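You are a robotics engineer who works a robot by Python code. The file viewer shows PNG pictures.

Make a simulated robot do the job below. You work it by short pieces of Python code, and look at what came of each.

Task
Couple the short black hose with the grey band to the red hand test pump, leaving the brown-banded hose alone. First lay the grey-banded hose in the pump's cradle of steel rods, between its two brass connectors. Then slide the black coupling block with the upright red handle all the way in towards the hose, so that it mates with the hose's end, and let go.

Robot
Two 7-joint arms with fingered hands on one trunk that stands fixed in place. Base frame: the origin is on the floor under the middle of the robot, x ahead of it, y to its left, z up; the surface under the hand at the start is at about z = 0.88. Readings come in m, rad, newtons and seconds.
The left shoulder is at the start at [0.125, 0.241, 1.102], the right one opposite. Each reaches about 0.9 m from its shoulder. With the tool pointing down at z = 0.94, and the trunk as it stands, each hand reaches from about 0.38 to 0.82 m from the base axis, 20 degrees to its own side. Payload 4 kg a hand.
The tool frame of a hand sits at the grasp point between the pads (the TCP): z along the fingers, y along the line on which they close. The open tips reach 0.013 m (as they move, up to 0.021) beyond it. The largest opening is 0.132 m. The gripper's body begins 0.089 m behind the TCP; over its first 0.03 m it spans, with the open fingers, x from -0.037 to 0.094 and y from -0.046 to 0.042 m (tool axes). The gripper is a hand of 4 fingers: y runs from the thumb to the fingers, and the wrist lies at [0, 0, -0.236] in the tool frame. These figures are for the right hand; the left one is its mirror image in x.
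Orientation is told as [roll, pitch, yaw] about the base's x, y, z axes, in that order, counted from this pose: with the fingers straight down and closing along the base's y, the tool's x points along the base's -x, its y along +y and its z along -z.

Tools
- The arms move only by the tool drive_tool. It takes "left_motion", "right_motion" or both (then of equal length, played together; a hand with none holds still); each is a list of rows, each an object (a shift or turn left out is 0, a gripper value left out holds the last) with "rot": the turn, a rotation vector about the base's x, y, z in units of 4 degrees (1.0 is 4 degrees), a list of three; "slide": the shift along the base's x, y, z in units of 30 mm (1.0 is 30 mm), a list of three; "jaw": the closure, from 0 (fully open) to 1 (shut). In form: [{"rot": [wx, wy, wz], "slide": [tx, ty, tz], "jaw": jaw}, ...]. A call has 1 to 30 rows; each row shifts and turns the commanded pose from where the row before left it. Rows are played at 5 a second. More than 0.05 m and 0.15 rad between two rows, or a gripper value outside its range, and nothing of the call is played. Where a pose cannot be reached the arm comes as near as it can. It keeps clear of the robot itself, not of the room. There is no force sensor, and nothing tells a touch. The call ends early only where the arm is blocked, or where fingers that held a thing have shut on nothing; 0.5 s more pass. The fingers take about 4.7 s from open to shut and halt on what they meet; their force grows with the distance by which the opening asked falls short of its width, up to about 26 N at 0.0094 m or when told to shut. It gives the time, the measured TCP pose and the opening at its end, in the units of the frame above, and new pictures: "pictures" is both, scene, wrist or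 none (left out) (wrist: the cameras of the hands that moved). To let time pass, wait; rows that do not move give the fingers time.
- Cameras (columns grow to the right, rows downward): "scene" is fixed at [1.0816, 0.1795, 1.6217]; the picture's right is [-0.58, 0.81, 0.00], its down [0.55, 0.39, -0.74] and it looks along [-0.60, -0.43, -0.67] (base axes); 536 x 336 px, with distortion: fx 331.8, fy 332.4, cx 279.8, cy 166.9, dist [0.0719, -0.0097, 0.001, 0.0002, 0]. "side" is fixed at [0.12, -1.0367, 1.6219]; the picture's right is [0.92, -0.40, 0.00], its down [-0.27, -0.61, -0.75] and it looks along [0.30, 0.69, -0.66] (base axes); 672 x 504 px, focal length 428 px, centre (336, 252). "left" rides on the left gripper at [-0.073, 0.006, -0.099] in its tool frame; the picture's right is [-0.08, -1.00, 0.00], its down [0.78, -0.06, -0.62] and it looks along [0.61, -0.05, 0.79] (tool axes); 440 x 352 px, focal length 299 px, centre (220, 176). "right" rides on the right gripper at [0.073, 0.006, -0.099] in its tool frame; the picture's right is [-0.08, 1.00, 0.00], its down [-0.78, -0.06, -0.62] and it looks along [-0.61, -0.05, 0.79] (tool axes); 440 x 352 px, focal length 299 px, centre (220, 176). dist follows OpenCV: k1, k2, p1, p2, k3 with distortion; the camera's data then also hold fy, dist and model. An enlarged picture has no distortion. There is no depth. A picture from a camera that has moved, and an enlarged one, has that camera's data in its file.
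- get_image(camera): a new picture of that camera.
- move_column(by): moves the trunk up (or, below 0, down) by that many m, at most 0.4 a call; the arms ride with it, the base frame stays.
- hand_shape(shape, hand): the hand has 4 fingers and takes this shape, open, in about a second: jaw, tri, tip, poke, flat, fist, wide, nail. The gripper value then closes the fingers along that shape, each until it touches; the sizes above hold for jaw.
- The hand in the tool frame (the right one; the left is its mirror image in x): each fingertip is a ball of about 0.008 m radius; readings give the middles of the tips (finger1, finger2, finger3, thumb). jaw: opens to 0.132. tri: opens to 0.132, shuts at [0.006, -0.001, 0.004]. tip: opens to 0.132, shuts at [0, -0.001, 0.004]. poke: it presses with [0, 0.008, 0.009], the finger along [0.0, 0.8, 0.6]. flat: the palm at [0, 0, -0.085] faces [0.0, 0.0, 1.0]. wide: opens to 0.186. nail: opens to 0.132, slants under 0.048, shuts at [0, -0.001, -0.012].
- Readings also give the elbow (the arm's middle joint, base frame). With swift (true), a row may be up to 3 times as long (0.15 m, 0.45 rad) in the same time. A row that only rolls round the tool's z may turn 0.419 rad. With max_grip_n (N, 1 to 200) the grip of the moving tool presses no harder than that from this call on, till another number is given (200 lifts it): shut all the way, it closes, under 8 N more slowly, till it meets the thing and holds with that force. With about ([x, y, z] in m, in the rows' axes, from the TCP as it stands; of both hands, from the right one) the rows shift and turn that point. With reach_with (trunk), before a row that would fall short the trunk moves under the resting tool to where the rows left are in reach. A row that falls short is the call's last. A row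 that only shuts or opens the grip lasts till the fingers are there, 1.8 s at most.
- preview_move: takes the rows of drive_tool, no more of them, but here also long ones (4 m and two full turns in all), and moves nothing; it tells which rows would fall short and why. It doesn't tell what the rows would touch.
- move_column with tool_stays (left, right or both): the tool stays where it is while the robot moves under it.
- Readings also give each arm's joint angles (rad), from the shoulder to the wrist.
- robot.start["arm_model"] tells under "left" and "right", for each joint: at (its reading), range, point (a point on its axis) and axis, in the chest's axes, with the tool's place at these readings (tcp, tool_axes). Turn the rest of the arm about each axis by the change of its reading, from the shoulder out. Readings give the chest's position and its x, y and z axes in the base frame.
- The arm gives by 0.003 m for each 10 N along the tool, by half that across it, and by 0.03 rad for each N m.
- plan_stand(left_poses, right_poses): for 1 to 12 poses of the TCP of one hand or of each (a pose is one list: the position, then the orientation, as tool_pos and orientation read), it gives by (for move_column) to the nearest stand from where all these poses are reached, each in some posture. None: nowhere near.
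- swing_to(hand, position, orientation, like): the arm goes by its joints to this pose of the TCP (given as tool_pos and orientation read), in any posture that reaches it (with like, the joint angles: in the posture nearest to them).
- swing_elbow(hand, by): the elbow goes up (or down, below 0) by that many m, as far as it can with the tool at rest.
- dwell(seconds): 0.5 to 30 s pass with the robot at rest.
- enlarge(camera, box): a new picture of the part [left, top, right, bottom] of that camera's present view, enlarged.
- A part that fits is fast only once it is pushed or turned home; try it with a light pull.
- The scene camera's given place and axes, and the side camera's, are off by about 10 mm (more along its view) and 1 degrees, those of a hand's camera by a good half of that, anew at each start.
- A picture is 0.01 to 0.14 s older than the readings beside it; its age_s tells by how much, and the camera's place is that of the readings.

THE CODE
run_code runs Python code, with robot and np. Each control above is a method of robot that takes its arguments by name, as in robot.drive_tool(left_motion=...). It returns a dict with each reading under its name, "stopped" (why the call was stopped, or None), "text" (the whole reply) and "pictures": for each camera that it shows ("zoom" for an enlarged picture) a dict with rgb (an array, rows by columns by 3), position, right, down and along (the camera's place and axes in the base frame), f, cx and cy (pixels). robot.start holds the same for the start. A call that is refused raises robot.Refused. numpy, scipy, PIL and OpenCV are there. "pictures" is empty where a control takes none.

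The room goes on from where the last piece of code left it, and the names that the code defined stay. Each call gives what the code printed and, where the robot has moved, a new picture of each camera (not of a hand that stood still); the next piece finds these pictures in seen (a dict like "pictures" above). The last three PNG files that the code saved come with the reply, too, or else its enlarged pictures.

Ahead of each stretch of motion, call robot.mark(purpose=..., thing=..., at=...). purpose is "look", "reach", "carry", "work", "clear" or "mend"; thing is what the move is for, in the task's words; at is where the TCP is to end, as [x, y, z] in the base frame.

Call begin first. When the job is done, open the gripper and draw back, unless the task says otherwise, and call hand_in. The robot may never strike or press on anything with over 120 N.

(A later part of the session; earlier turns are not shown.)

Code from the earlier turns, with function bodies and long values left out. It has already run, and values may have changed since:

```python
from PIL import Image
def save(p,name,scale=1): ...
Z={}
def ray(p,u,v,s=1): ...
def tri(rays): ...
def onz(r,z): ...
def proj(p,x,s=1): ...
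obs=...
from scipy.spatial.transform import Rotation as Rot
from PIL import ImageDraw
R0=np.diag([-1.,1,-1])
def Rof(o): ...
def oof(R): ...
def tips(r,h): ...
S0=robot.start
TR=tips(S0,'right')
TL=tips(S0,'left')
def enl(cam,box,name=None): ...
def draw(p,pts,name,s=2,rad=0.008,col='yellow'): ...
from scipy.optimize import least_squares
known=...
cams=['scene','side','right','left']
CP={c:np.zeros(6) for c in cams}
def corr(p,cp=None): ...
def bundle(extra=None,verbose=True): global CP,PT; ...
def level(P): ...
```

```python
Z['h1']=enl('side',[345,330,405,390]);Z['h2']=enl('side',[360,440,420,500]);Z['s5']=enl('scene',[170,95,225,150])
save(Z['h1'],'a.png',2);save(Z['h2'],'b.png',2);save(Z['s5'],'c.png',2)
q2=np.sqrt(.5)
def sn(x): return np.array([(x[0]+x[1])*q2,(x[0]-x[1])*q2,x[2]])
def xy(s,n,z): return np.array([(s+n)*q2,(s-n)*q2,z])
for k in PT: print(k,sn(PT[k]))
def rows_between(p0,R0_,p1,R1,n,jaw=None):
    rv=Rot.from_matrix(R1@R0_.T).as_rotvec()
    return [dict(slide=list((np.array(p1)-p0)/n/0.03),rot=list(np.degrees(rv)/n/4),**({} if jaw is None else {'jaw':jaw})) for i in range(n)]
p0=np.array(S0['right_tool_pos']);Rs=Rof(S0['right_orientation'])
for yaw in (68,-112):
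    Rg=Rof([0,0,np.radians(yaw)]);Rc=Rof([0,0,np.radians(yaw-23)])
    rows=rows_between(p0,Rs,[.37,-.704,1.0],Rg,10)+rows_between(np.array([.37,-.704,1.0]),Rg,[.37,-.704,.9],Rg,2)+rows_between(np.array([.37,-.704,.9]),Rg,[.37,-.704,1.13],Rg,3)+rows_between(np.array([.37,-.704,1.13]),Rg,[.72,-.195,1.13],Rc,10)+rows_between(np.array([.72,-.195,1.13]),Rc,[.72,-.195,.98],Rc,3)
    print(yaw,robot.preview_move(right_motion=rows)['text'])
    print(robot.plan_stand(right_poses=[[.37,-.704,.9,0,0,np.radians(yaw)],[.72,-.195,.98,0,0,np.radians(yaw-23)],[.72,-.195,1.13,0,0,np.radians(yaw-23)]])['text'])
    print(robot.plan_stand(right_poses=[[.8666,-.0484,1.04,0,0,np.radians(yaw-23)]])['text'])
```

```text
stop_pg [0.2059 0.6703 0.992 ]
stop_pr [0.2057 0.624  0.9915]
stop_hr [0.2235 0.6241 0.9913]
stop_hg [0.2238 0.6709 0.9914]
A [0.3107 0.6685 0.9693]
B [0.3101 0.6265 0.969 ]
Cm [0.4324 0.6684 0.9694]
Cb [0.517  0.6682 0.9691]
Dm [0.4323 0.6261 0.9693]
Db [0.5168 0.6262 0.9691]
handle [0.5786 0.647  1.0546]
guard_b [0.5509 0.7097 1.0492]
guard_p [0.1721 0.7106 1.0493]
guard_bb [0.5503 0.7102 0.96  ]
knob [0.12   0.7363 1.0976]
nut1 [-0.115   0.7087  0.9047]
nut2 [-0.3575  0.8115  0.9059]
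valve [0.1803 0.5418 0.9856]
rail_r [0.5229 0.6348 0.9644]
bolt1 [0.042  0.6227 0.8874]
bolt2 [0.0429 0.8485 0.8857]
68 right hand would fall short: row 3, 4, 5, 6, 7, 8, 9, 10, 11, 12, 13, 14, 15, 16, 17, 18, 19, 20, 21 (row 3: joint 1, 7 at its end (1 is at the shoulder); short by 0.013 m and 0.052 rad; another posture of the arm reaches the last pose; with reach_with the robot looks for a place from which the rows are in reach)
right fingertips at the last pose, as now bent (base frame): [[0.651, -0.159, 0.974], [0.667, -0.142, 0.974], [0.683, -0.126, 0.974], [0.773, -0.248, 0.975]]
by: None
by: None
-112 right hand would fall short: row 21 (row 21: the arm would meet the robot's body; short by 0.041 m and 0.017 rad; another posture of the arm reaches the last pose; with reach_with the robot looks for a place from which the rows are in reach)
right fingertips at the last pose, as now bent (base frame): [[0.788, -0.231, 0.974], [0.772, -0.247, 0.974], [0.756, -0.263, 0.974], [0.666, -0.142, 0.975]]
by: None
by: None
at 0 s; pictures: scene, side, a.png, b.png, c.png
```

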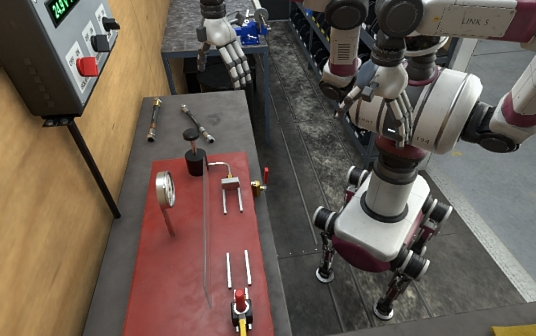

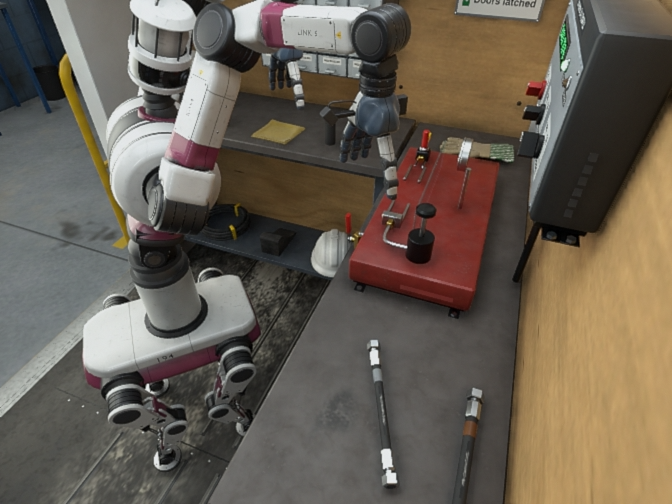

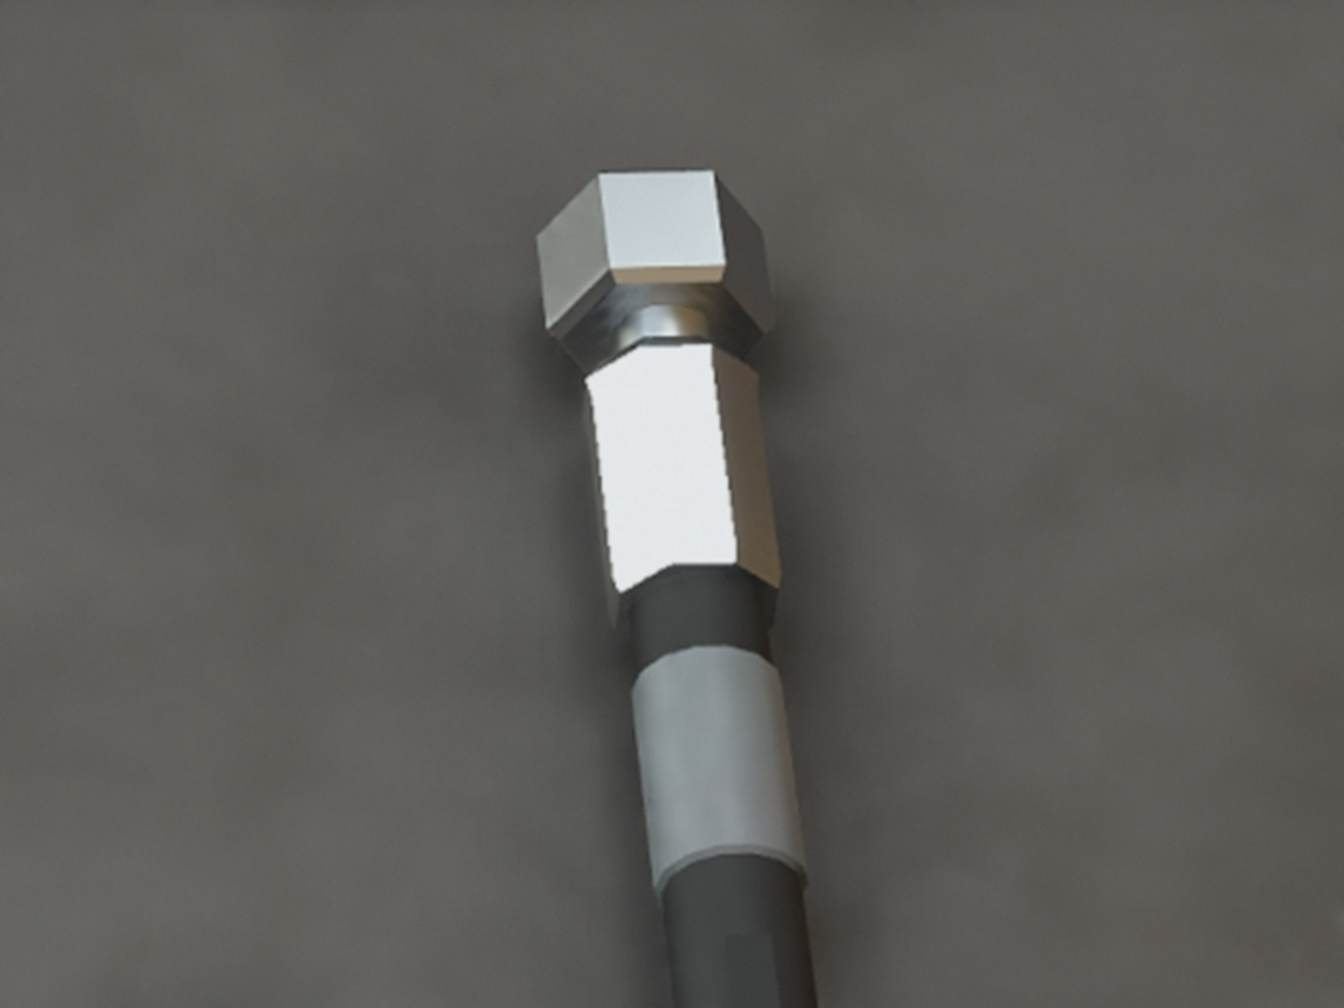

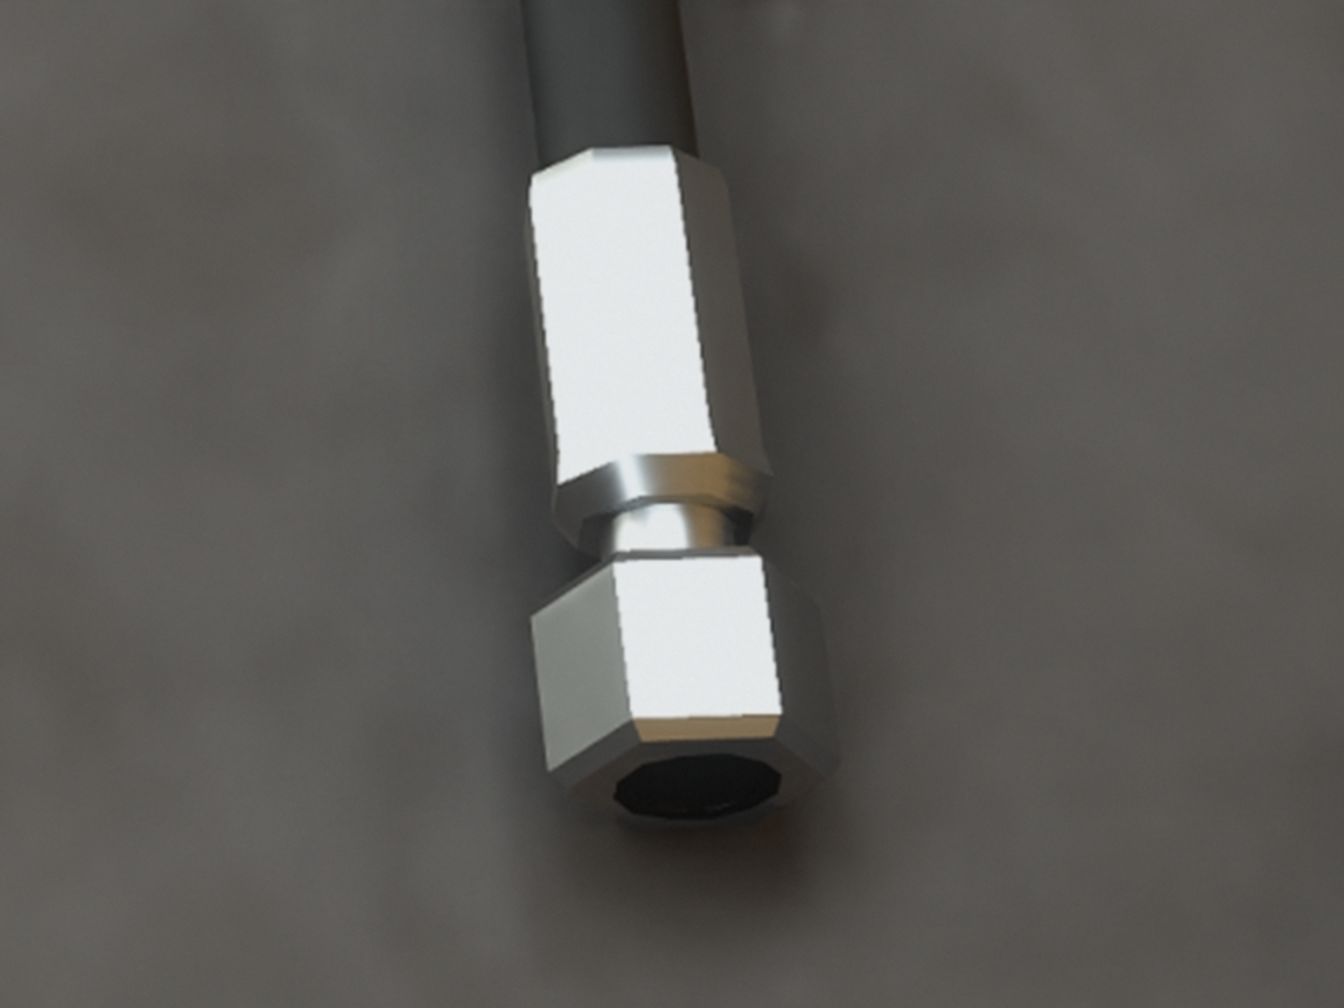

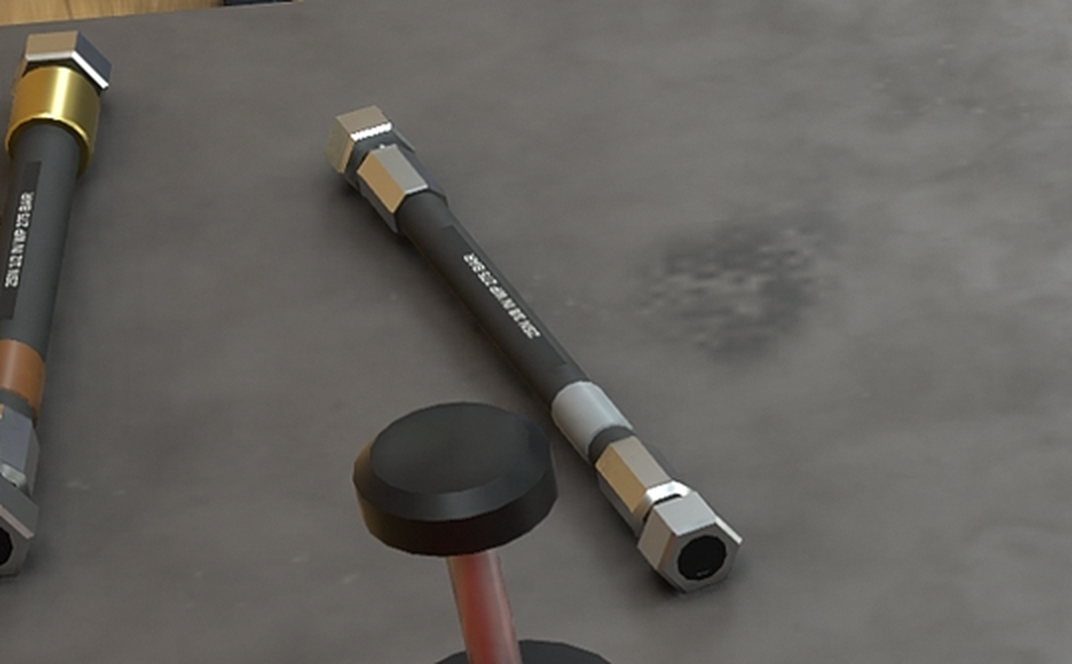

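```python
obs.pop('nut1');obs.pop('nut2')
obs.update({'n1ol':[('h1',599,174,2),('s5',715,518,2)],'n1or':[('h1',713,172,2),('s5',674,530,2)],
'n1il':[('h1',611,268,2),('s5',694,493,2)],'n1ir':[('h1',725,265,2),('s5',655,506,2)],
'n2ol':[('h2',632,717,2),('s5',374,106,2)],'n2or':[('h2',781,714,2),('s5',336,117,2)],
'n2il':[('h2',615,562,2),('s5',388,123,2)],'n2ir':[('h2',761,557,2),('s5',350,135,2)]})
NK=[k for k in obs if k[:2] in('n1','n2')]
def level2(P):
    z=np.array([P[k][2] for k in NK]); return level(P)+list((z-z.mean())/0.001)
r=bundle(level2,False)
for k in NK: print(k,PT[k])
e1=(PT['n1ol']+PT['n1or'])/2;e2=(PT['n2ol']+PT['n2or'])/2
print('len',np.linalg.norm(e1-e2),'mid',(e1+e2)/2,'dir',np.degrees(np.arctan2(*(e1-e2)[[1,0]])),'flat',np.linalg.norm(PT['n1ol']-PT['n1or']),np.linalg.norm(PT['n2ol']-PT['n2or']))
print('dia',np.linalg.norm(onz(ray(corr(Z['h2']),524,20,2),.893)-onz(ray(corr(Z['h2']),682,12,2),.893)))
print('ends',onz(ray(corr(Z['h2']),697,787,2),.8925),onz(ray(corr(Z['s5']),702,557,2),.8925))
AM=S0['arm_model']
def fk(h,q,cp=None,ca=None):
    m=AM[h];cp=np.array(S0['chest position'] if cp is None else cp);ca=np.array(S0['chest axes'] if ca is None else ca).T
    R=np.eye(3);t=np.zeros(3);pts=[]
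    for i in range(7):
        p=np.array(m['point'][i]);a=np.array(m['axis'][i]);a=a/np.linalg.norm(a)
        pts.append(cp+ca@(R@p+t))
        Ri=Rot.from_rotvec(a*(q[i]-m['at'][i])).as_matrix()
        t=R@(p-Ri@p)+t;R=R@Ri
    return cp+ca@(R@np.array(m['tcp'])+t),ca@R@np.array(m['tool_axes']).T,np.array(pts)
print(fk('right',S0['right_joint angles']))
for z in (.98,1.04,1.08,1.13):
  for yaw in (45,-135):
    print(z,yaw,robot.plan_stand(right_poses=[[.72,-.195,z,0,0,np.radians(yaw)]])['text'])
print(robot.plan_stand(right_poses=[[.37,-.704,.9,0,0,np.radians(-112)]])['text'])
```

```text
cost 12.524569954877443 197
scene [ 0.0091 -0.0108 -0.0046] [0.4929 0.4008 0.2175]
side [ 0.0042 -0.0014 -0.0079] [ 0.1569  0.5055 -0.1347]
right [ 0.0055  0.0006 -0.0052] [ 0.0389  0.1577 -0.1087]
left [-0.  0.  0.] [ 0. -0. -0.]
n1ol [ 0.4161 -0.572   0.9032]
n1or [ 0.4286 -0.5775  0.9037]
n1il [ 0.4109 -0.5855  0.9035]
n1ir [ 0.4232 -0.5905  0.9037]
n2ol [ 0.3121 -0.8307  0.9037]
n2or [ 0.3249 -0.8361  0.9038]
n2il [ 0.3174 -0.818   0.904 ]
n2ir [ 0.3303 -0.8231  0.9039]
len 0.2787025300298999 mid [ 0.3704 -0.7041  0.9036] dir 68.11970385134478 flat 0.01358270304397255 0.013848988370798827
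dia 0.016418167523666143
ends [ 0.3176 -0.8354  0.8925] [ 0.4235 -0.5726  0.8925]
(array([ 0.4696, -0.4315,  1.2127]), array([[-0.9999, -0.0002, -0.0015],
       [-0.0002,  1.    ,  0.002 ],
       [ 0.0015,  0.002 , -0.9999]]), array([[ 0.1254, -0.1711,  1.1028],
       [ 0.1254, -0.2421,  1.1028],
       [ 0.171 , -0.2136,  1.1906],
       [ 0.2921, -0.1733,  1.3963],
       [ 0.3575, -0.2492,  1.4308],
       [ 0.47  , -0.432 ,  1.449 ],
       [ 0.4698, -0.4319,  1.394 ]]))
0.98 45 by: -0.1
0.98 -135 by: -0.1
1.04 45 by: -0.1
1.04 -135 by: -0.1
1.08 45 by: -0.1
1.08 -135 by: -0.1
1.13 45 by: None
1.13 -135 by: None
by: 0.0
at 0 s; pictures: scene, side
```

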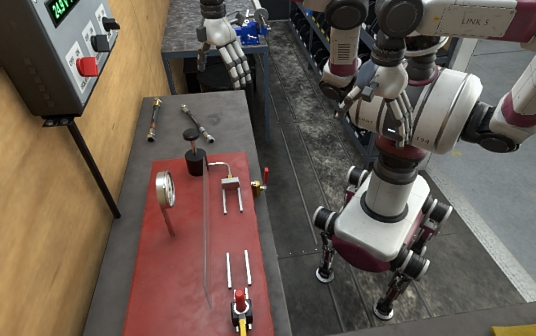

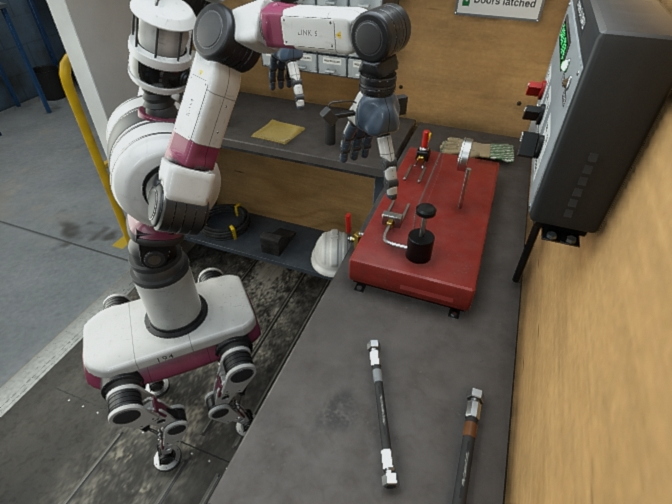

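```python
def Ry_(yaw): return Rof([0,0,np.radians(yaw)])
def Rtilt(az,tilt):
    a=np.radians(az);t=np.radians(tilt);h=np.array([np.cos(a),np.sin(a),0]);up=np.array([0,0,1.])
    z=h*np.sin(t)-up*np.cos(t);x=h*np.cos(t)+up*np.sin(t)
    return np.array([x,np.cross(z,x),z]).T
def chain(p,R,wps):
    rows=[]
    for p1,R1,n in wps:
        rows+=rows_between(np.array(p),R,p1,R1,n);p,R=p1,R1
    return rows
G=np.array([.3705,-.7041,.901]);Rg=Ry_(-111.9);Rc=Ry_(-135)
print(np.abs(Rtilt(45,0)-Rc).max())
for nn,zz in ((.63,1.05),(.64,1.04),(.647,1.07)):
    w=[(G+[0,0,.11],Rg,6),(G,Rg,1),(G+[0,0,.06],Rg,1),(xy(-.12,nn+.02,zz),Rc,3),(xy(.12,nn,zz),Rc,4),(xy(.37,.645,zz),Rc,4),(xy(.37,.647,.982),Rc,1),(xy(.38,.645,1.05),Rc,1),(xy(.52,.64,1.085),Rtilt(30,45),3),(xy(.58,.647,1.04),Rtilt(30,50),2)]
    print(nn,zz,robot.preview_move(right_motion=chain(p0,Rs,w))['text'])
Z['sB']=enl('scene',[0,0,140,135]);Z['dB']=enl('side',[500,40,640,260]);Z['sY']=enl('scene',[215,280,275,336])
save(Z['sB'],'a.png',2);save(Z['dB'],'b.png',2);save(Z['sY'],'c.png',2)
```

```text
2.220446049250313e-16
0.63 1.05 right hand would fall short: row 13 (row 13: the arm would meet the robot's body; short by 0.041 m and 0.0 rad; another posture of the arm reaches the last pose; with reach_with the robot looks for a place from which the rows are in reach)
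right fingertips at the last pose, as now bent (base frame): [[0.92, -0.102, 1.054], [0.907, -0.11, 1.036], [0.895, -0.117, 1.018], [0.832, 0.019, 1.037]]
0.64 1.04 right hand would fall short: row 13 (row 13: the arm would meet the robot's body; short by 0.031 m and 0.0 rad; another posture of the arm reaches the last pose; with reach_with the robot looks for a place from which the rows are in reach)
right fingertips at the last pose, as now bent (base frame): [[0.92, -0.102, 1.053], [0.908, -0.109, 1.036], [0.895, -0.117, 1.018], [0.832, 0.019, 1.036]]
0.647 1.07 right hand would fall short: row 13 (row 13: the arm would meet the robot's body; short by 0.022 m and 0.0 rad; another posture of the arm reaches the last pose; with reach_with the robot looks for a place from which the rows are in reach)
right fingertips at the last pose, as now bent (base frame): [[0.92, -0.102, 1.053], [0.907, -0.11, 1.036], [0.895, -0.117, 1.018], [0.832, 0.019, 1.036]]
at 0 s; pictures: scene, side, a.png, b.png, c.png
```

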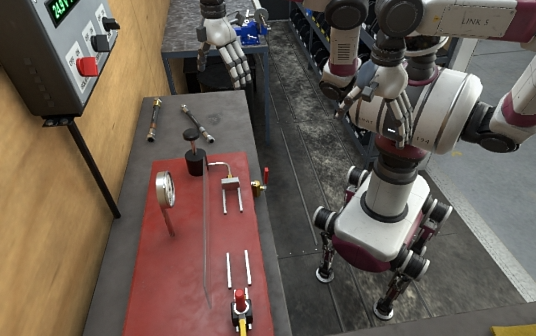

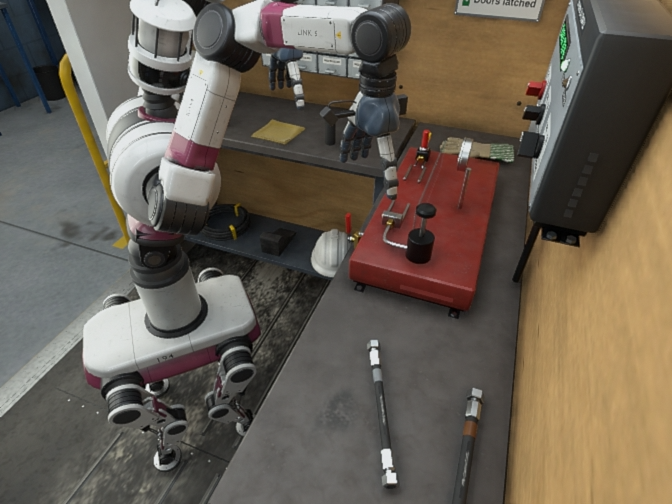

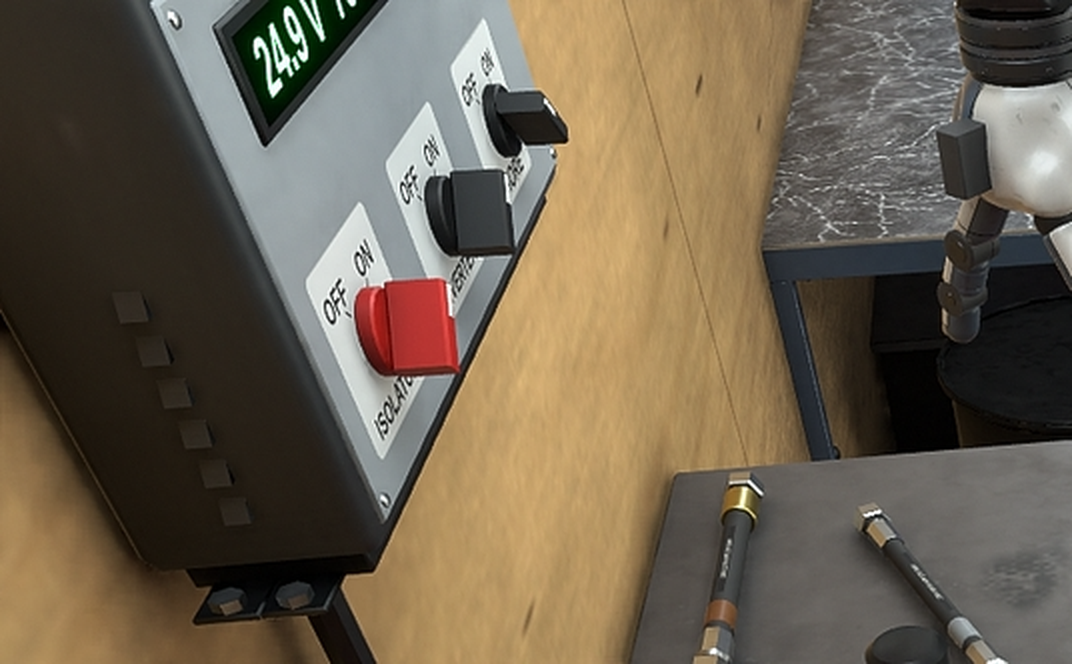

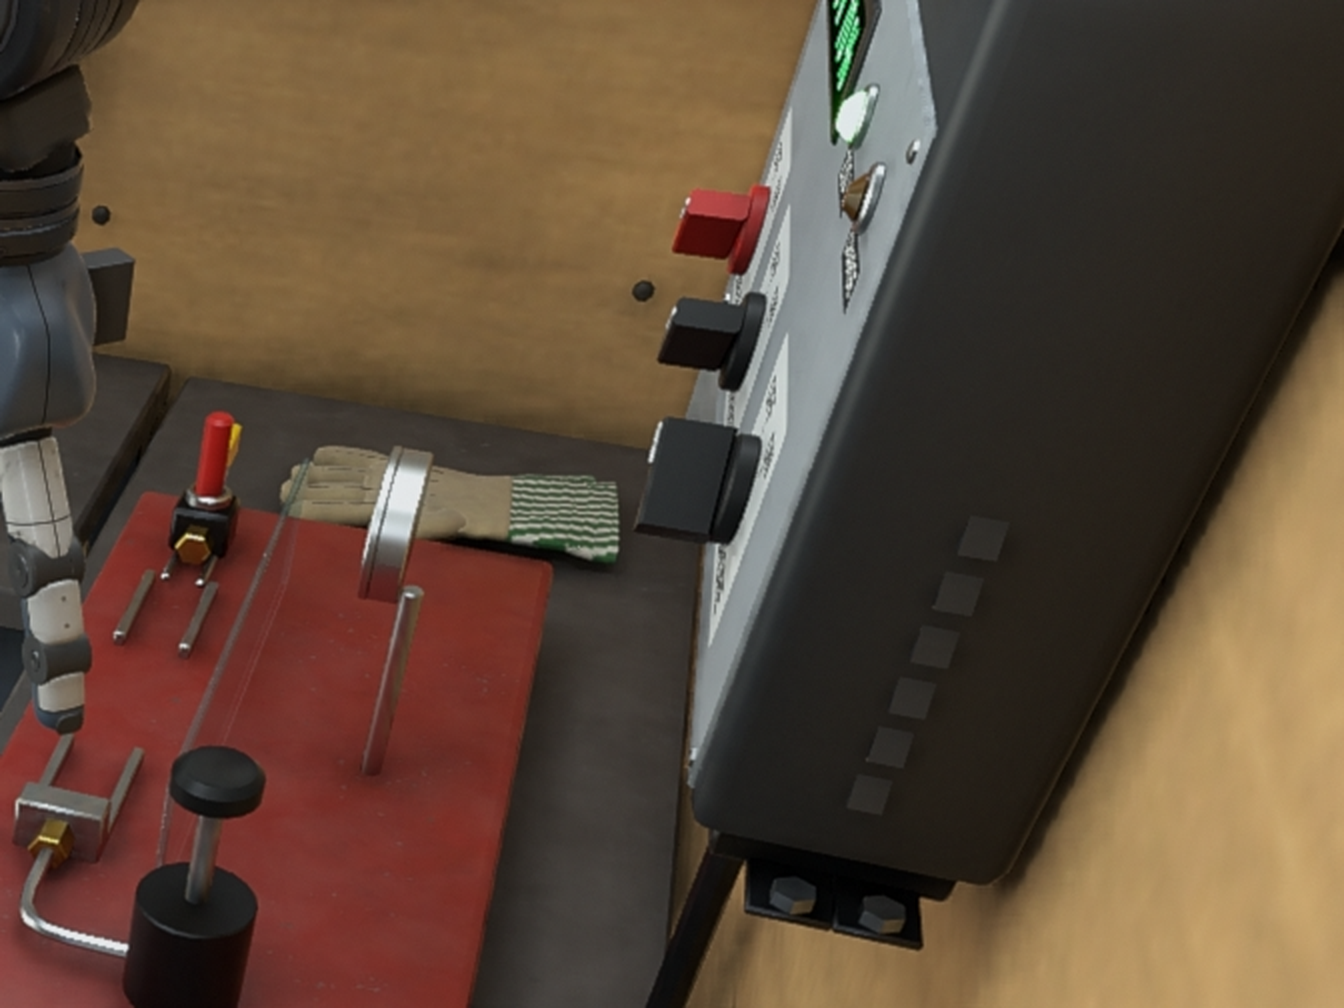

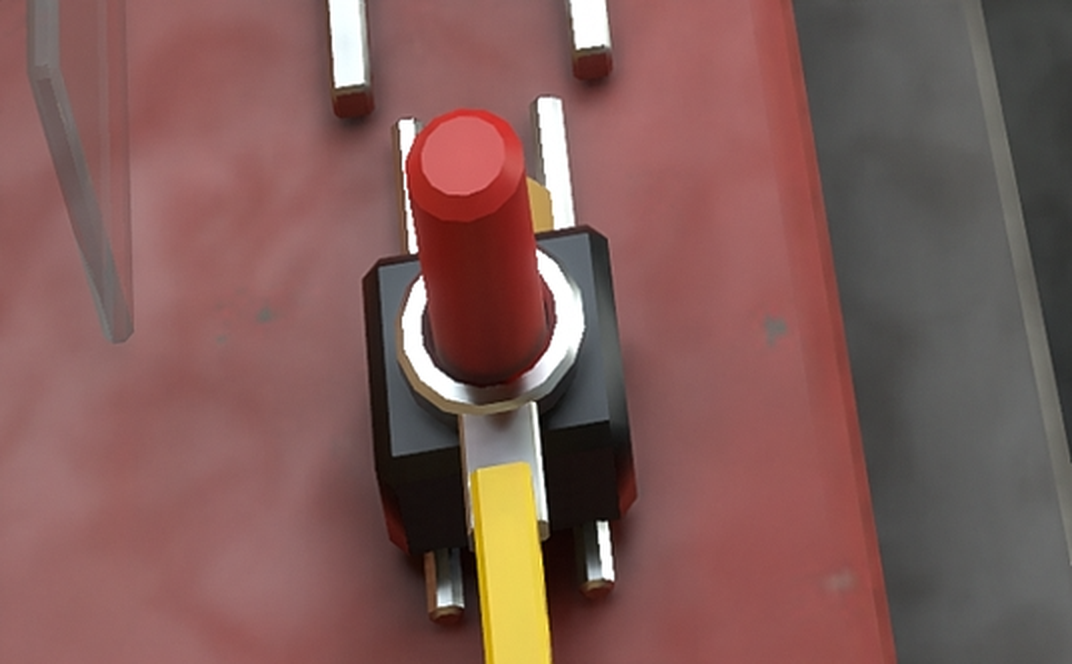

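```python
for nm,o in {'redknob':[('sB',445,280,2),('dB',690,192,2)],'blackknob':[('sB',545,95,2),('dB',662,420,2)],'boxcorner':[('sB',548,195,2),('dB',695,815,2)]}.items():
    x,e=tri([ray(corr(Z[c]),u,v,s) for c,u,v,s in o]);print(nm,sn(x),e)
lim=np.array(AM['right']['range'])
def err(q,p,R):
    a,b,_=fk('right',q);return np.r_[p-a,0.3*Rot.from_matrix(R@b.T).as_rotvec()]
def jac(q,p,R):
    e=err(q,p,R);return np.array([(e-err(q+np.eye(7)[i]*1e-5,p,R))/1e-5 for i in range(7)]).T,e
def ik(q,p,R,it=4):
    q=np.array(q,float)
    for i in range(it):
        J,e=jac(q,p,R);q=q+J.T@np.linalg.solve(J@J.T+1e-6*np.eye(6),e)
    return q
def track(q,wps,show=True):
    p,R,_=fk('right',q)
    for p1,R1,n in wps:
        rv=Rot.from_matrix(R1@R.T).as_rotvec();N=n*2
        for i in range(1,N+1):
            q=ik(q,p+(p1-p)*i/N,Rot.from_rotvec(rv*i/N).as_matrix()@R,3)
        p,R=p1,R1
        if show: print(' ',np.round(q,2),'elbow',np.round(fk('right',q)[2][3],3),'margin',round(np.min(np.minimum(q-lim[:,0],lim[:,1]-q)),2))
    return q
q0=np.array(S0['right_joint angles'])
w=[(G+[0,0,.11],Rg,6),(G,Rg,1),(G+[0,0,.06],Rg,1),(xy(-.12,.66,1.05),Rc,3),(xy(.12,.635,1.05),Rc,4),(xy(.37,.645,1.05),Rc,4),(xy(.37,.647,.982),Rc,1),(xy(.38,.645,1.05),Rc,1),(xy(.52,.64,1.085),Rtilt(30,45),3),(xy(.58,.647,1.04),Rtilt(30,50),2)]
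track(q0,w)
qa=track(q0,w[:1],False);QS=[]
q=qa.copy();prev=None
for i in range(26):
    J,e=jac(q,*w[0][:2]);nv=np.linalg.svd(J)[2][-1]
    if prev is None:
        if fk('right',q+.01*nv)[2][3][0]>fk('right',q)[2][3][0]: nv=-nv
    elif nv@prev<0: nv=-nv
    prev=nv;q=ik(q+.12*nv,*w[0][:2]);QS.append(q.copy())
    print(i,np.round(q,2),np.round(fk('right',q)[2][3],3))
```

```text
redknob [0.2075 0.8693 1.352 ] [np.float64(0.0001969922767102146), np.float64(0.00019699227671051686)]
blackknob [-0.008   0.8694  1.3515] [np.float64(0.00038082408849604354), np.float64(0.0003808240884959015)]
boxcorner [-0.0991  0.9076  1.2695] [np.float64(0.0005623663494003011), np.float64(0.0005623663494005038)]
  [ 2.49  0.35 -1.5   1.41  0.94 -1.4  -1.3 ] elbow [ 0.381 -0.388  1.283] margin 0.48
  [ 2.36  0.4  -1.32  1.5   1.06 -1.2  -1.37] elbow [ 0.398 -0.404  1.239] margin 0.61
  [ 2.43  0.37 -1.42  1.47  0.99 -1.31 -1.33] elbow [ 0.39  -0.393  1.264] margin 0.54
  [ 2.48 -0.11 -1.58  1.87  0.96 -1.47 -0.94] elbow [ 0.407 -0.235  1.302] margin 0.29
  [ 2.37 -0.57 -1.46  1.78  1.12 -1.65 -0.41] elbow [ 0.394 -0.081  1.247] margin -0.17
  [ 2.25 -0.5  -1.38  0.89  1.31 -1.78  0.4 ] elbow [ 0.421 -0.105  1.214] margin -0.1
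  [ 2.16 -0.55 -1.36  1.01  1.33 -1.66  0.34] elbow [ 0.422 -0.087  1.184] margin -0.15
  [ 2.24 -0.48 -1.38  0.82  1.31 -1.78  0.44] elbow [ 0.425 -0.112  1.213] margin -0.07
  [ 2.33 -0.69 -1.21  1.23  1.9  -1.24  0.46] elbow [ 0.383 -0.046  1.22 ] margin -0.29
  [ 2.21 -0.65 -1.18  1.05  1.99 -1.04  0.48] elbow [ 0.403 -0.057  1.189] margin -0.25
0 [ 2.55  0.35 -1.45  1.41  0.87 -1.36 -1.26] [ 0.37  -0.389  1.295]
1 [ 2.6   0.36 -1.4   1.41  0.79 -1.31 -1.22] [ 0.359 -0.392  1.307]
2 [ 2.66  0.37 -1.35  1.41  0.72 -1.27 -1.18] [ 0.347 -0.395  1.318]
3 [ 2.71  0.38 -1.31  1.41  0.64 -1.24 -1.13] [ 0.335 -0.398  1.327]
4 [ 2.77  0.4  -1.26  1.41  0.57 -1.21 -1.08] [ 0.322 -0.402  1.336]
5 [ 2.82  0.42 -1.22  1.41  0.49 -1.18 -1.03] [ 0.309 -0.407  1.343]
6 [ 2.87  0.43 -1.18  1.41  0.41 -1.16 -0.98] [ 0.296 -0.412  1.349]
7 [ 2.92  0.45 -1.14  1.41  0.33 -1.14 -0.93] [ 0.283 -0.417  1.354]
8 [ 2.97  0.47 -1.1   1.41  0.24 -1.12 -0.87] [ 0.27  -0.423  1.358]
9 [ 3.02  0.5  -1.06  1.41  0.16 -1.11 -0.81] [ 0.257 -0.429  1.36 ]
10 [ 3.06  0.52 -1.03  1.41  0.08 -1.11 -0.76] [ 0.244 -0.436  1.362]
11 [ 3.11  0.55 -0.99  1.41 -0.   -1.1  -0.7 ] [ 0.231 -0.442  1.363]
12 [ 3.16  0.57 -0.95  1.41 -0.09 -1.11 -0.64] [ 0.218 -0.449  1.362]
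13 [ 3.2   0.6  -0.92  1.41 -0.17 -1.11 -0.58] [ 0.206 -0.456  1.36 ]
14 [ 3.25  0.63 -0.89  1.41 -0.25 -1.12 -0.53] [ 0.193 -0.464  1.357]
15 [ 3.3   0.66 -0.85  1.41 -0.33 -1.14 -0.47] [ 0.181 -0.472  1.354]
16 [ 3.35  0.7  -0.82  1.41 -0.42 -1.16 -0.42] [ 0.169 -0.48   1.349]
17 [ 3.39  0.73 -0.79  1.41 -0.5  -1.18 -0.36] [ 0.157 -0.488  1.342]
18 [ 3.44  0.77 -0.76  1.41 -0.57 -1.21 -0.31] [ 0.146 -0.496  1.335]
19 [ 3.49  0.81 -0.73  1.41 -0.65 -1.24 -0.26] [ 0.136 -0.504  1.326]
20 [ 3.54  0.85 -0.7   1.41 -0.73 -1.28 -0.22] [ 0.126 -0.512  1.317]
21 [ 3.6   0.89 -0.67  1.41 -0.81 -1.32 -0.17] [ 0.117 -0.52   1.306]
22 [ 3.65  0.93 -0.65  1.41 -0.88 -1.36 -0.13] [ 0.109 -0.529  1.294]
23 [ 3.71  0.98 -0.62  1.41 -0.95 -1.41 -0.1 ] [ 0.102 -0.536  1.281]
24 [ 3.77  1.02 -0.6   1.41 -1.02 -1.46 -0.06] [ 0.096 -0.544  1.267]
25 [ 3.83  1.07 -0.59  1.41 -1.09 -1.51 -0.04] [ 0.092 -0.551  1.252]
at 0 s; pictures: none, as the robot has not moved
```

```python
from scipy.interpolate import PchipInterpolator, CubicSpline
def poses_to_rows(p,R,poses,jaws=None):
    rows=[]
    for i,(p1,R1) in enumerate(poses):
        r=rows_between(np.array(p),R,p1,R1,1)[0]
        if jaws is not None: r['jaw']=float(jaws if np.isscalar(jaws) else jaws[i])
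        r['slide']=[float(v) for v in r['slide']];r['rot']=[float(v) for v in r['rot']]
        rows.append(r);p,R=p1,R1
    return rows
def curve(pts,n,ease=(2,3)):
    pts=np.array(pts);d=np.r_[0,np.cumsum(np.linalg.norm(np.diff(pts,axis=0),axis=1))]
    f=PchipInterpolator(d,pts);u=np.linspace(0,d[-1],600);P=f(u);L=np.r_[0,np.cumsum(np.linalg.norm(np.diff(P,axis=0),axis=1))]
    wgt=np.minimum(1,np.minimum((np.arange(n)+1)/(ease[0]+1),(n-np.arange(n))/(ease[1]+1)))
    t=np.cumsum(wgt)/wgt.sum()
    return f(np.interp(t*L[-1],L,u)),t
def slerp(Ra,Rb,t): return Rot.from_rotvec(Rot.from_matrix(Rb@Ra.T).as_rotvec()*np.clip(t,0,1)).as_matrix()@Ra
def short(t): return t.split('\n')[0][:200]
g=sn(G)
for nm,mid in {'lo':[[-.12,.66,1.045],[.12,.64,1.055]],'hi70':[[-.13,.73,1.135],[.12,.70,1.15]],'hi74':[[-.13,.76,1.135],[.12,.74,1.15]],'hi66':[[-.13,.68,1.12],[.12,.65,1.15]],'vhi':[[-.13,.74,1.15],[.12,.70,1.2]]}.items():
    P,t=curve([g,g+[0,0,.06]]+mid+[[.33,.65,1.08],[.37,.647,1.03]],26)
    poses=[(G+[0,0,.11],Rg),(G,Rg)]+[(xy(*p),slerp(Rg,Rc,(tt-.05)/.4)) for p,tt in zip(P,t)]
    print(nm,short(robot.preview_move(right_motion=poses_to_rows(p0,Rs,poses))['text']))
```

```text
lo right hand would fall short: row 14 (row 14: the arm would meet the robot's body; short by 0.028 m and 0.017 rad; another posture of the arm reaches the last pose; with reach_with the robot looks for 
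hi70 right hand would fall short: row 19 (row 19: the arm would meet the robot's body; short by 0.03 m and 0.0 rad; another posture of the arm reaches the last pose; with reach_with the robot looks for a p
hi74 right hand would fall short: row 22 (row 22: the arm would meet the robot's body; short by 0.022 m and 0.0 rad; another posture of the arm reaches the last pose; with reach_with the robot looks for a 
hi66 right hand would fall short: row 15, 16, 17, 18, 19, 20, 21, 22, 23, 24, 25, 26, 27, 28 (row 15: the arm would meet the robot's body; short by 0.011 m and 0.0 rad; another posture of the arm reaches t
vhi right hand would fall short: row 20 (row 20: the arm would meet the robot's body; short by 0.006 m and 0.0 rad; another posture of the arm reaches the last pose; with reach_with the robot looks for a
at 0 s; pictures: scene, side
```

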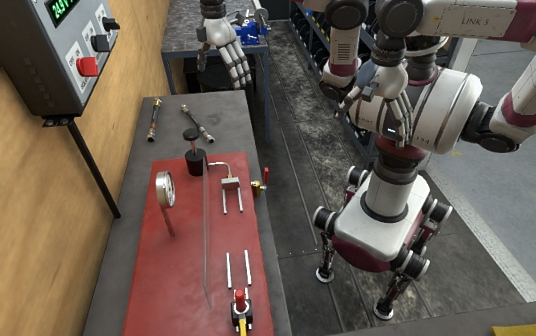

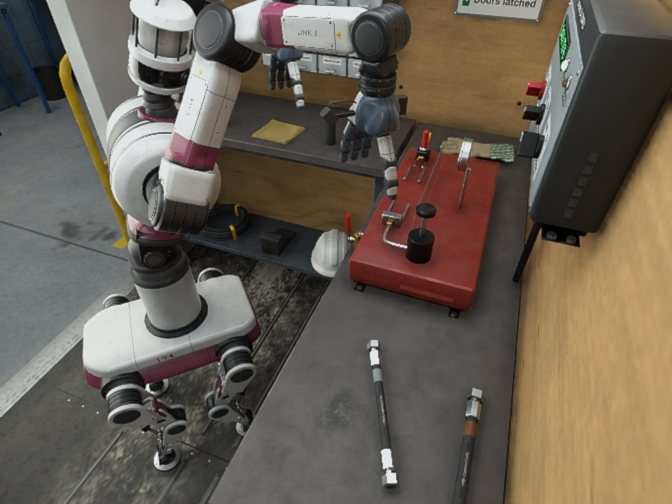

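```python
def trackposes(q,poses):
    out=[]
    for p,R in poses:
        d=np.linalg.norm(fk('right',q)[0]-p)
        q=track(q,[(p,R,max(1,int(d/.04)))],False);out.append(q)
    return np.array(out)
paths={'lo':([[-.12,.66,1.045],[.12,.64,1.055]],14),'hi70':([[-.13,.73,1.135],[.12,.70,1.15]],19),'hi74':([[-.13,.76,1.135],[.12,.74,1.15]],22),'hi66':([[-.13,.68,1.12],[.12,.65,1.15]],15),'vhi':([[-.13,.74,1.15],[.12,.70,1.2]],20)}
for nm,(mid,row) in paths.items():
    P,t=curve([g,g+[0,0,.06]]+mid+[[.33,.65,1.08],[.37,.647,1.03]],26)
    poses=[(G+[0,0,.11],Rg),(G,Rg)]+[(xy(*p),slerp(Rg,Rc,(tt-.05)/.4)) for p,tt in zip(P,t)]
    Q=trackposes(q0,poses);print(nm,sn(poses[row-1][0]),np.round(Q[row-2],2),np.round(Q[row-1],2))
    Q=trackposes(QS[7],poses+[(a,b) for a,b,c in w[-4:]]);print('   from high elbow: q1',np.round(Q[::2,0],2),'\n   q2',np.round(Q[::2,1],2))
# other branch at the pre-grasp pose
rng=np.random.default_rng(0);sols=[]
pre=G+[0,0,.14]
for i in range(60):
    r=least_squares(lambda q:err(q,pre,Rg),rng.uniform(lim[:,0],lim[:,1]),bounds=(lim[:,0]+.05,lim[:,1]-.05) if False else (lim[:,0],lim[:,1]),max_nfev=60)
    if r.cost<1e-7: sols.append(r.x)
def dev(qa,qb):
    P=np.array([fk('right',qa+(qb-qa)*t)[0] for t in np.linspace(0,1,21)]);a,b=P[0],P[-1]
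    tt=np.clip((P-a)@(b-a)/((b-a)@(b-a)),0,1);return np.linalg.norm(P-a-tt[:,None]*(b-a),axis=1).max()
for s in sorted(sols,key=lambda s:s[0]): print(np.round(s,2),np.round(fk('right',s)[2][3],2),round(dev(q0,s),2))
```

```text
lo [-0.0079  0.6456  1.0505] [ 2.44 -0.3  -1.54  1.91  1.01 -1.52 -0.82] [ 2.42 -0.37 -1.53  1.9   1.03 -1.56 -0.73]
   from high elbow: q1 [2.92 2.82 2.87 2.94 2.97 2.96 2.92 2.88 2.84 2.79 2.72 2.64 2.52 2.46 2.4  2.63] 
   q2 [ 0.45  0.56  0.49  0.32  0.14 -0.03 -0.16 -0.27 -0.36 -0.41 -0.43 -0.42 -0.39 -0.4  -0.43 -0.47]
hi70 [0.1511 0.6939 1.1481] [ 2.43 -0.32 -1.57  1.31  1.09 -1.86 -0.28] [ 2.42 -0.35 -1.55  1.27  1.12 -1.88 -0.2 ]
   from high elbow: q1 [2.92 2.82 2.88 2.92 2.93 2.92 2.88 2.83 2.79 2.74 2.69 2.62 2.52 2.44 2.38 2.61] 
   q2 [ 0.45  0.56  0.49  0.38  0.26  0.13 -0.   -0.1  -0.18 -0.26 -0.33 -0.39 -0.41 -0.42 -0.45 -0.51]
hi74 [0.2516 0.682  1.1213] [ 2.38 -0.36 -1.49  1.09  1.18 -1.87  0.02] [ 2.36 -0.42 -1.47  1.09  1.21 -1.87  0.08]
   from high elbow: q1 [2.92 2.82 2.88 2.91 2.91 2.87 2.82 2.77 2.72 2.67 2.65 2.61 2.52 2.45 2.39 2.62] 
   q2 [ 0.45  0.56  0.48  0.39  0.29  0.2   0.09 -0.01 -0.08 -0.15 -0.26 -0.36 -0.4  -0.41 -0.44 -0.5 ]
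hi66 [0.0078 0.6566 1.1441] [ 2.5  -0.27 -1.66  1.67  0.93 -1.74 -0.7 ] [ 2.48 -0.33 -1.65  1.65  0.96 -1.78 -0.63]
   from high elbow: q1 [2.92 2.82 2.88 2.94 2.98 2.99 2.95 2.92 2.87 2.81 2.73 2.63 2.51 2.44 2.38 2.6 ] 
   q2 [ 0.45  0.56  0.49  0.35  0.18  0.01 -0.13 -0.24 -0.33 -0.38 -0.41 -0.42 -0.41 -0.42 -0.45 -0.52]
vhi [0.1931 0.6823 1.1812] [ 2.47 -0.3  -1.58  1.11  1.11 -1.98 -0.12] [ 2.44 -0.35 -1.56  1.1   1.15 -1.97 -0.05]
   from high elbow: q1 [2.92 2.82 2.88 2.92 2.93 2.92 2.88 2.84 2.8  2.75 2.69 2.62 2.51 2.44 2.38 2.6 ] 
   q2 [ 0.45  0.56  0.48  0.37  0.26  0.15  0.03 -0.07 -0.15 -0.22 -0.31 -0.38 -0.42 -0.42 -0.45 -0.52]
[0.22 2.47 2.34 1.36 2.73 1.24 2.72] [ 0.16 -0.47  1.35] 0.59
[ 0.29  2.41  2.39  1.36 -0.54 -1.28 -0.34] [ 0.15 -0.49  1.34] 0.5
[ 0.38  2.34  2.46  1.36 -0.67 -1.33 -0.26] [ 0.13 -0.5   1.33] 0.49
[ 0.46  2.27  2.52  1.36 -0.8  -1.4  -0.18] [ 0.12 -0.52  1.31] 0.48
[ 0.51  2.23  2.55  1.36 -0.87 -1.44 -0.14] [ 0.11 -0.52  1.3 ] 0.47
[ 0.53  2.2   2.56  1.36 -0.91 -1.46 -0.13] [ 0.11 -0.53  1.29] 0.47
[ 1.31  1.73  2.56  1.36 -1.58 -2.01  0.06] [ 0.11 -0.58  1.14] 0.36
[ 2.    0.44 -2.    1.36 -1.62  1.96  1.68] [ 0.42 -0.41  1.16] 0.34
[ 2.07  0.42 -1.95  1.36  1.45 -1.89 -1.45] [ 0.42 -0.41  1.17] 0.05
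[ 2.08  0.42 -1.94  1.36  1.43 -1.88 -1.45] [ 0.42 -0.41  1.18] 0.05
[ 2.56  0.34 -1.51  1.36 -2.28  1.44  1.89] [ 0.37 -0.39  1.3 ] 0.33
[ 2.64  0.35 -1.43  1.36 -2.39  1.37  1.95] [ 0.35 -0.39  1.32] 0.33
[ 2.68  0.36 -1.39  1.36  0.7  -1.34 -1.16] [ 0.34 -0.39  1.33] 0.03
[ 2.75  0.37 -1.33  1.36  0.61 -1.3  -1.1 ] [ 0.33 -0.39  1.34] 0.03
[ 2.9   0.42 -1.2   1.36 -2.76  1.23  2.18] [ 0.29 -0.41  1.36] 0.33
[ 2.95  0.44 -1.16  1.36  0.3  -1.21 -0.91] [ 0.28 -0.41  1.36] 0.03
[ 2.96  0.44 -1.15  1.36  0.29 -1.21 -0.9 ] [ 0.28 -0.41  1.36] 0.03
[ 2.96  0.44 -1.15  1.36  0.28 -1.21 -0.89] [ 0.27 -0.41  1.36] 0.03
at 0 s; pictures: none, as the robot has not moved
```

```python
def ik_q3(q,p,R,q3):
    r=least_squares(lambda x:np.r_[err(x,p,R),0.05*(x[2]-q3)],np.clip(q,lim[:,0]+1e-3,lim[:,1]-1e-3),bounds=(lim[:,0],lim[:,1]));return r.x,r.cost
def clear(p,R):
    pts=[(p+R@np.array([x,0,.009]),.014) for x in np.linspace(-.14,.14,29)]+[(p+R@np.array([x,y,z]),.01) for x in(-.03,0,.03) for y,z in((.018,.009),(.035,-.03),(.042,-.06),(.042,-.1))]
    d={'knob':9,'guard':9,'stop':9,'gauge':9,'top':9}
    for x,r_ in pts:
        s,n,z=sn(x)
        d['knob']=min(d['knob'],np.hypot(max(0,np.hypot(s-.12,n-.736)-.028),max(0,z-1.098))-r_)
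        def box(lo,hi): return np.linalg.norm(np.maximum(0,np.maximum(np.array(lo)-[s,n,z],np.array([s,n,z])-hi)))-r_
        d['guard']=min(d['guard'],box([.17,.708,.96],[.552,.712,1.05]))
        d['stop']=min(d['stop'],box([.12,.62,.96],[.225,.71,.992]))
        d['gauge']=min(d['gauge'],box([.3,.77,.96],[.42,.82,1.16]))
        d['top']=min(d['top'],box([.05,.58,.88],[.67,.89,.96]))
    return d
for a,b in (([-.2,.72,1.10],[.37,.647,1.08]),([-.14,.66,1.10],[.37,.647,1.06]),([-.10,.64,1.06],[.37,.645,1.04]),([-.236,.76,1.14],[.37,.647,1.09])):
  for Ra in (Rc,):
    qa=track(q0,[(G+[0,0,.11],Rg,6),(G,Rg,1),(xy(*a),Ra,4)],False)
    for q3 in (-.6,0,.4):
        qb,c=ik_q3([2.6,0,q3,.9,-q3,-1.4,0],xy(*b),Rc,q3)
        F=[fk('right',qa+(qb-qa)*t) for t in np.linspace(0,1,21)]
        D=[clear(f[0],f[1]) for f in F]
        print(a,b,q3,np.round(qa,2),np.round(qb,2),'%.0e'%c,'mid',np.round(sn(F[10][0]),3),np.round(np.degrees(oof(F[10][1]))),{k:round(min(d[k] for d in D),3).item() for k in D[0]})
```

```text
[-0.2, 0.72, 1.1] [0.37, 0.647, 1.08] -0.6 [ 2.54  0.18 -1.66  1.48  0.91 -1.59 -0.91] [ 2.52 -0.3  -0.6   0.79  0.64 -1.59  0.61] 7e-19 mid [0.081 0.771 1.086] [  -2.   -2. -134.] {'knob': -0.014, 'guard': 0.004, 'stop': 0.065, 'gauge': 0.002, 'top': 0.094}
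[-0.2, 0.72, 1.1] [0.37, 0.647, 1.08] 0 [ 2.54  0.18 -1.66  1.48  0.91 -1.59 -0.91] [ 2.59 -0.08 -0.    0.79  0.05 -1.5   0.84] 1e-17 mid [0.075 0.752 1.033] [ -11.   -6. -132.] {'knob': -0.014, 'guard': -0.014, 'stop': 0.019, 'gauge': 0.005, 'top': 0.033}
[-0.2, 0.72, 1.1] [0.37, 0.647, 1.08] 0.4 [ 2.54  0.18 -1.66  1.48  0.91 -1.59 -0.91] [ 2.56  0.08  0.4   0.79 -0.35 -1.53  1.01] 6e-24 mid [0.073 0.73  0.994] [ -19.   -9. -128.] {'knob': -0.014, 'guard': -0.014, 'stop': -0.014, 'gauge': 0.014, 'top': -0.013}
[-0.14, 0.66, 1.1] [0.37, 0.647, 1.06] -0.6 [ 2.55 -0.07 -1.65  1.76  0.88 -1.56 -0.93] [ 2.52 -0.32 -0.6   0.85  0.65 -1.54  0.59] 2e-18 mid [0.093 0.732 1.068] [  -3.   -5. -133.] {'knob': -0.014, 'guard': -0.014, 'stop': 0.042, 'gauge': 0.015, 'top': 0.063}
[-0.14, 0.66, 1.1] [0.37, 0.647, 1.06] 0 [ 2.55 -0.07 -1.65  1.76  0.88 -1.56 -0.93] [ 2.59 -0.08 -0.    0.85  0.05 -1.44  0.84] 1e-18 mid [0.08  0.709 1.013] [ -14.  -11. -130.] {'knob': -0.013, 'guard': -0.01, 'stop': -0.014, 'gauge': 0.024, 'top': -0.002}
[-0.14, 0.66, 1.1] [0.37, 0.647, 1.06] 0.4 [ 2.55 -0.07 -1.65  1.76  0.88 -1.56 -0.93] [ 2.56  0.09  0.4   0.85 -0.36 -1.47  1.02] 1e-22 mid [0.075 0.684 0.974] [ -23.  -15. -125.] {'knob': -0.01, 'guard': -0.01, 'stop': -0.014, 'gauge': 0.035, 'top': -0.014}
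[-0.1, 0.64, 1.06] [0.37, 0.645, 1.04] -0.6 [ 2.51 -0.19 -1.57  1.93  0.93 -1.48 -0.92] [ 2.51 -0.34 -0.6   0.91  0.67 -1.48  0.57] 7e-28 mid [0.109 0.711 1.033] [  -4.   -6. -133.] {'knob': -0.014, 'guard': -0.014, 'stop': 0.006, 'gauge': 0.025, 'top': 0.032}
[-0.1, 0.64, 1.06] [0.37, 0.645, 1.04] 0 [ 2.51 -0.19 -1.57  1.93  0.93 -1.48 -0.92] [ 2.59 -0.09 -0.    0.91  0.06 -1.38  0.84] 5e-20 mid [0.093 0.682 0.978] [ -16.  -11. -129.] {'knob': -0.01, 'guard': -0.01, 'stop': -0.014, 'gauge': 0.036, 'top': -0.014}
[-0.1, 0.64, 1.06] [0.37, 0.645, 1.04] 0.4 [ 2.51 -0.19 -1.57  1.93  0.93 -1.48 -0.92] [ 2.56  0.1   0.4   0.91 -0.37 -1.41  1.04] 4e-19 mid [0.084 0.651 0.941] [ -26.  -16. -124.] {'knob': -0.01, 'guard': -0.01, 'stop': -0.014, 'gauge': 0.054, 'top': -0.014}
[-0.236, 0.76, 1.14] [0.37, 0.647, 1.09] -0.6 [ 2.6   0.37 -1.71  1.13  0.89 -1.71 -0.81] [ 2.52 -0.29 -0.6   0.75  0.63 -1.62  0.62] 1e-18 mid [0.072 0.796 1.13 ] [   1.   -1. -135.] {'knob': -0.01, 'guard': 0.031, 'stop': 0.075, 'gauge': -0.014, 'top': 0.107}
[-0.236, 0.76, 1.14] [0.37, 0.647, 1.09] 0 [ 2.6   0.37 -1.71  1.13  0.89 -1.71 -0.81] [ 2.59 -0.08  0.    0.75  0.05 -1.54  0.84] 2e-17 mid [0.064 0.786 1.081] [  -7.   -3. -134.] {'knob': -0.014, 'guard': -0.0, 'stop': 0.067, 'gauge': -0.003, 'top': 0.084}
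[-0.236, 0.76, 1.14] [0.37, 0.647, 1.09] 0.4 [ 2.6   0.37 -1.71  1.13  0.89 -1.71 -0.81] [ 2.56  0.07  0.4   0.75 -0.35 -1.56  1.  ] 8e-24 mid [0.062 0.772 1.043] [ -14.   -6. -133.] {'knob': -0.014, 'guard': -0.014, 'stop': 0.032, 'gauge': -0.003, 'top': 0.039}
at 0 s; pictures: none, as the robot has not moved
```

```python
import time
t0=time.time()
for nm,mid in {'lo':[[-.12,.66,1.045],[.12,.645,1.055]],'hi70':[[-.13,.73,1.135],[.12,.70,1.15]],'hi72':[[-.13,.75,1.12],[.12,.72,1.145]]}.items():
  for n in (30,40,55):
    P,t=curve([g,g+[0,0,.06]]+mid+[[.33,.65,1.07],[.37,.647,1.03]],n)
    al=[(xy(*p),slerp(Rg,Rc,(tt-.05)/.4)) for p,tt in zip(P,t)]
    s0=-.07 if nm=='lo' else .05
    i0=int(np.argmax(P[:,0]>s0))
    poses=[(G+[0,0,.11],Rg),(G,Rg),al[i0//2]]+al[i0:i0+27]
    print(nm,n,len(poses),short(robot.preview_move(right_motion=poses_to_rows(p0,Rs,poses))['text'])[:140])
print(time.time()-t0)
```

```text
lo 30 22 right hand would fall short: row 6 (row 6: the arm would meet the robot's body; short by 0.025 m and 0.017 rad; another posture of the arm r
lo 40 28 right hand would fall short: row 6 (row 6: the arm would meet the robot's body; short by 0.01 m and 0.017 rad; another posture of the arm re
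lo 55 30 right hand would fall short: row 7 (row 7: the arm would meet the robot's body; short by 0.012 m and 0.017 rad; another posture of the arm r
hi70 30 17 right hand would fall short: row 7 (row 7: the arm would meet the robot's body; short by 0.029 m and 0.0 rad; another posture of the arm rea
hi70 40 22 right hand would fall short: row 8 (row 8: the arm would meet the robot's body; short by 0.008 m and 0.0 rad; another posture of the arm rea
hi70 55 28 right hand would fall short: row 9 (row 9: the arm would meet the robot's body; short by 0.008 m and 0.0 rad; another posture of the arm rea
hi72 30 17 right hand would fall short: row 8 (row 8: the arm would meet the robot's body; short by 0.008 m and 0.0 rad; another posture of the arm rea
hi72 40 22 right hand would fall short: row 10 (row 10: the arm would meet the robot's body; short by 0.008 m and 0.0 rad; another posture of the arm r
hi72 55 29 right hand would fall short: row 14 (row 14: the arm would meet the robot's body; short by 0.015 m and 0.0 rad; another posture of the arm r
1.6189663410186768
at 0 s; pictures: scene, side
```

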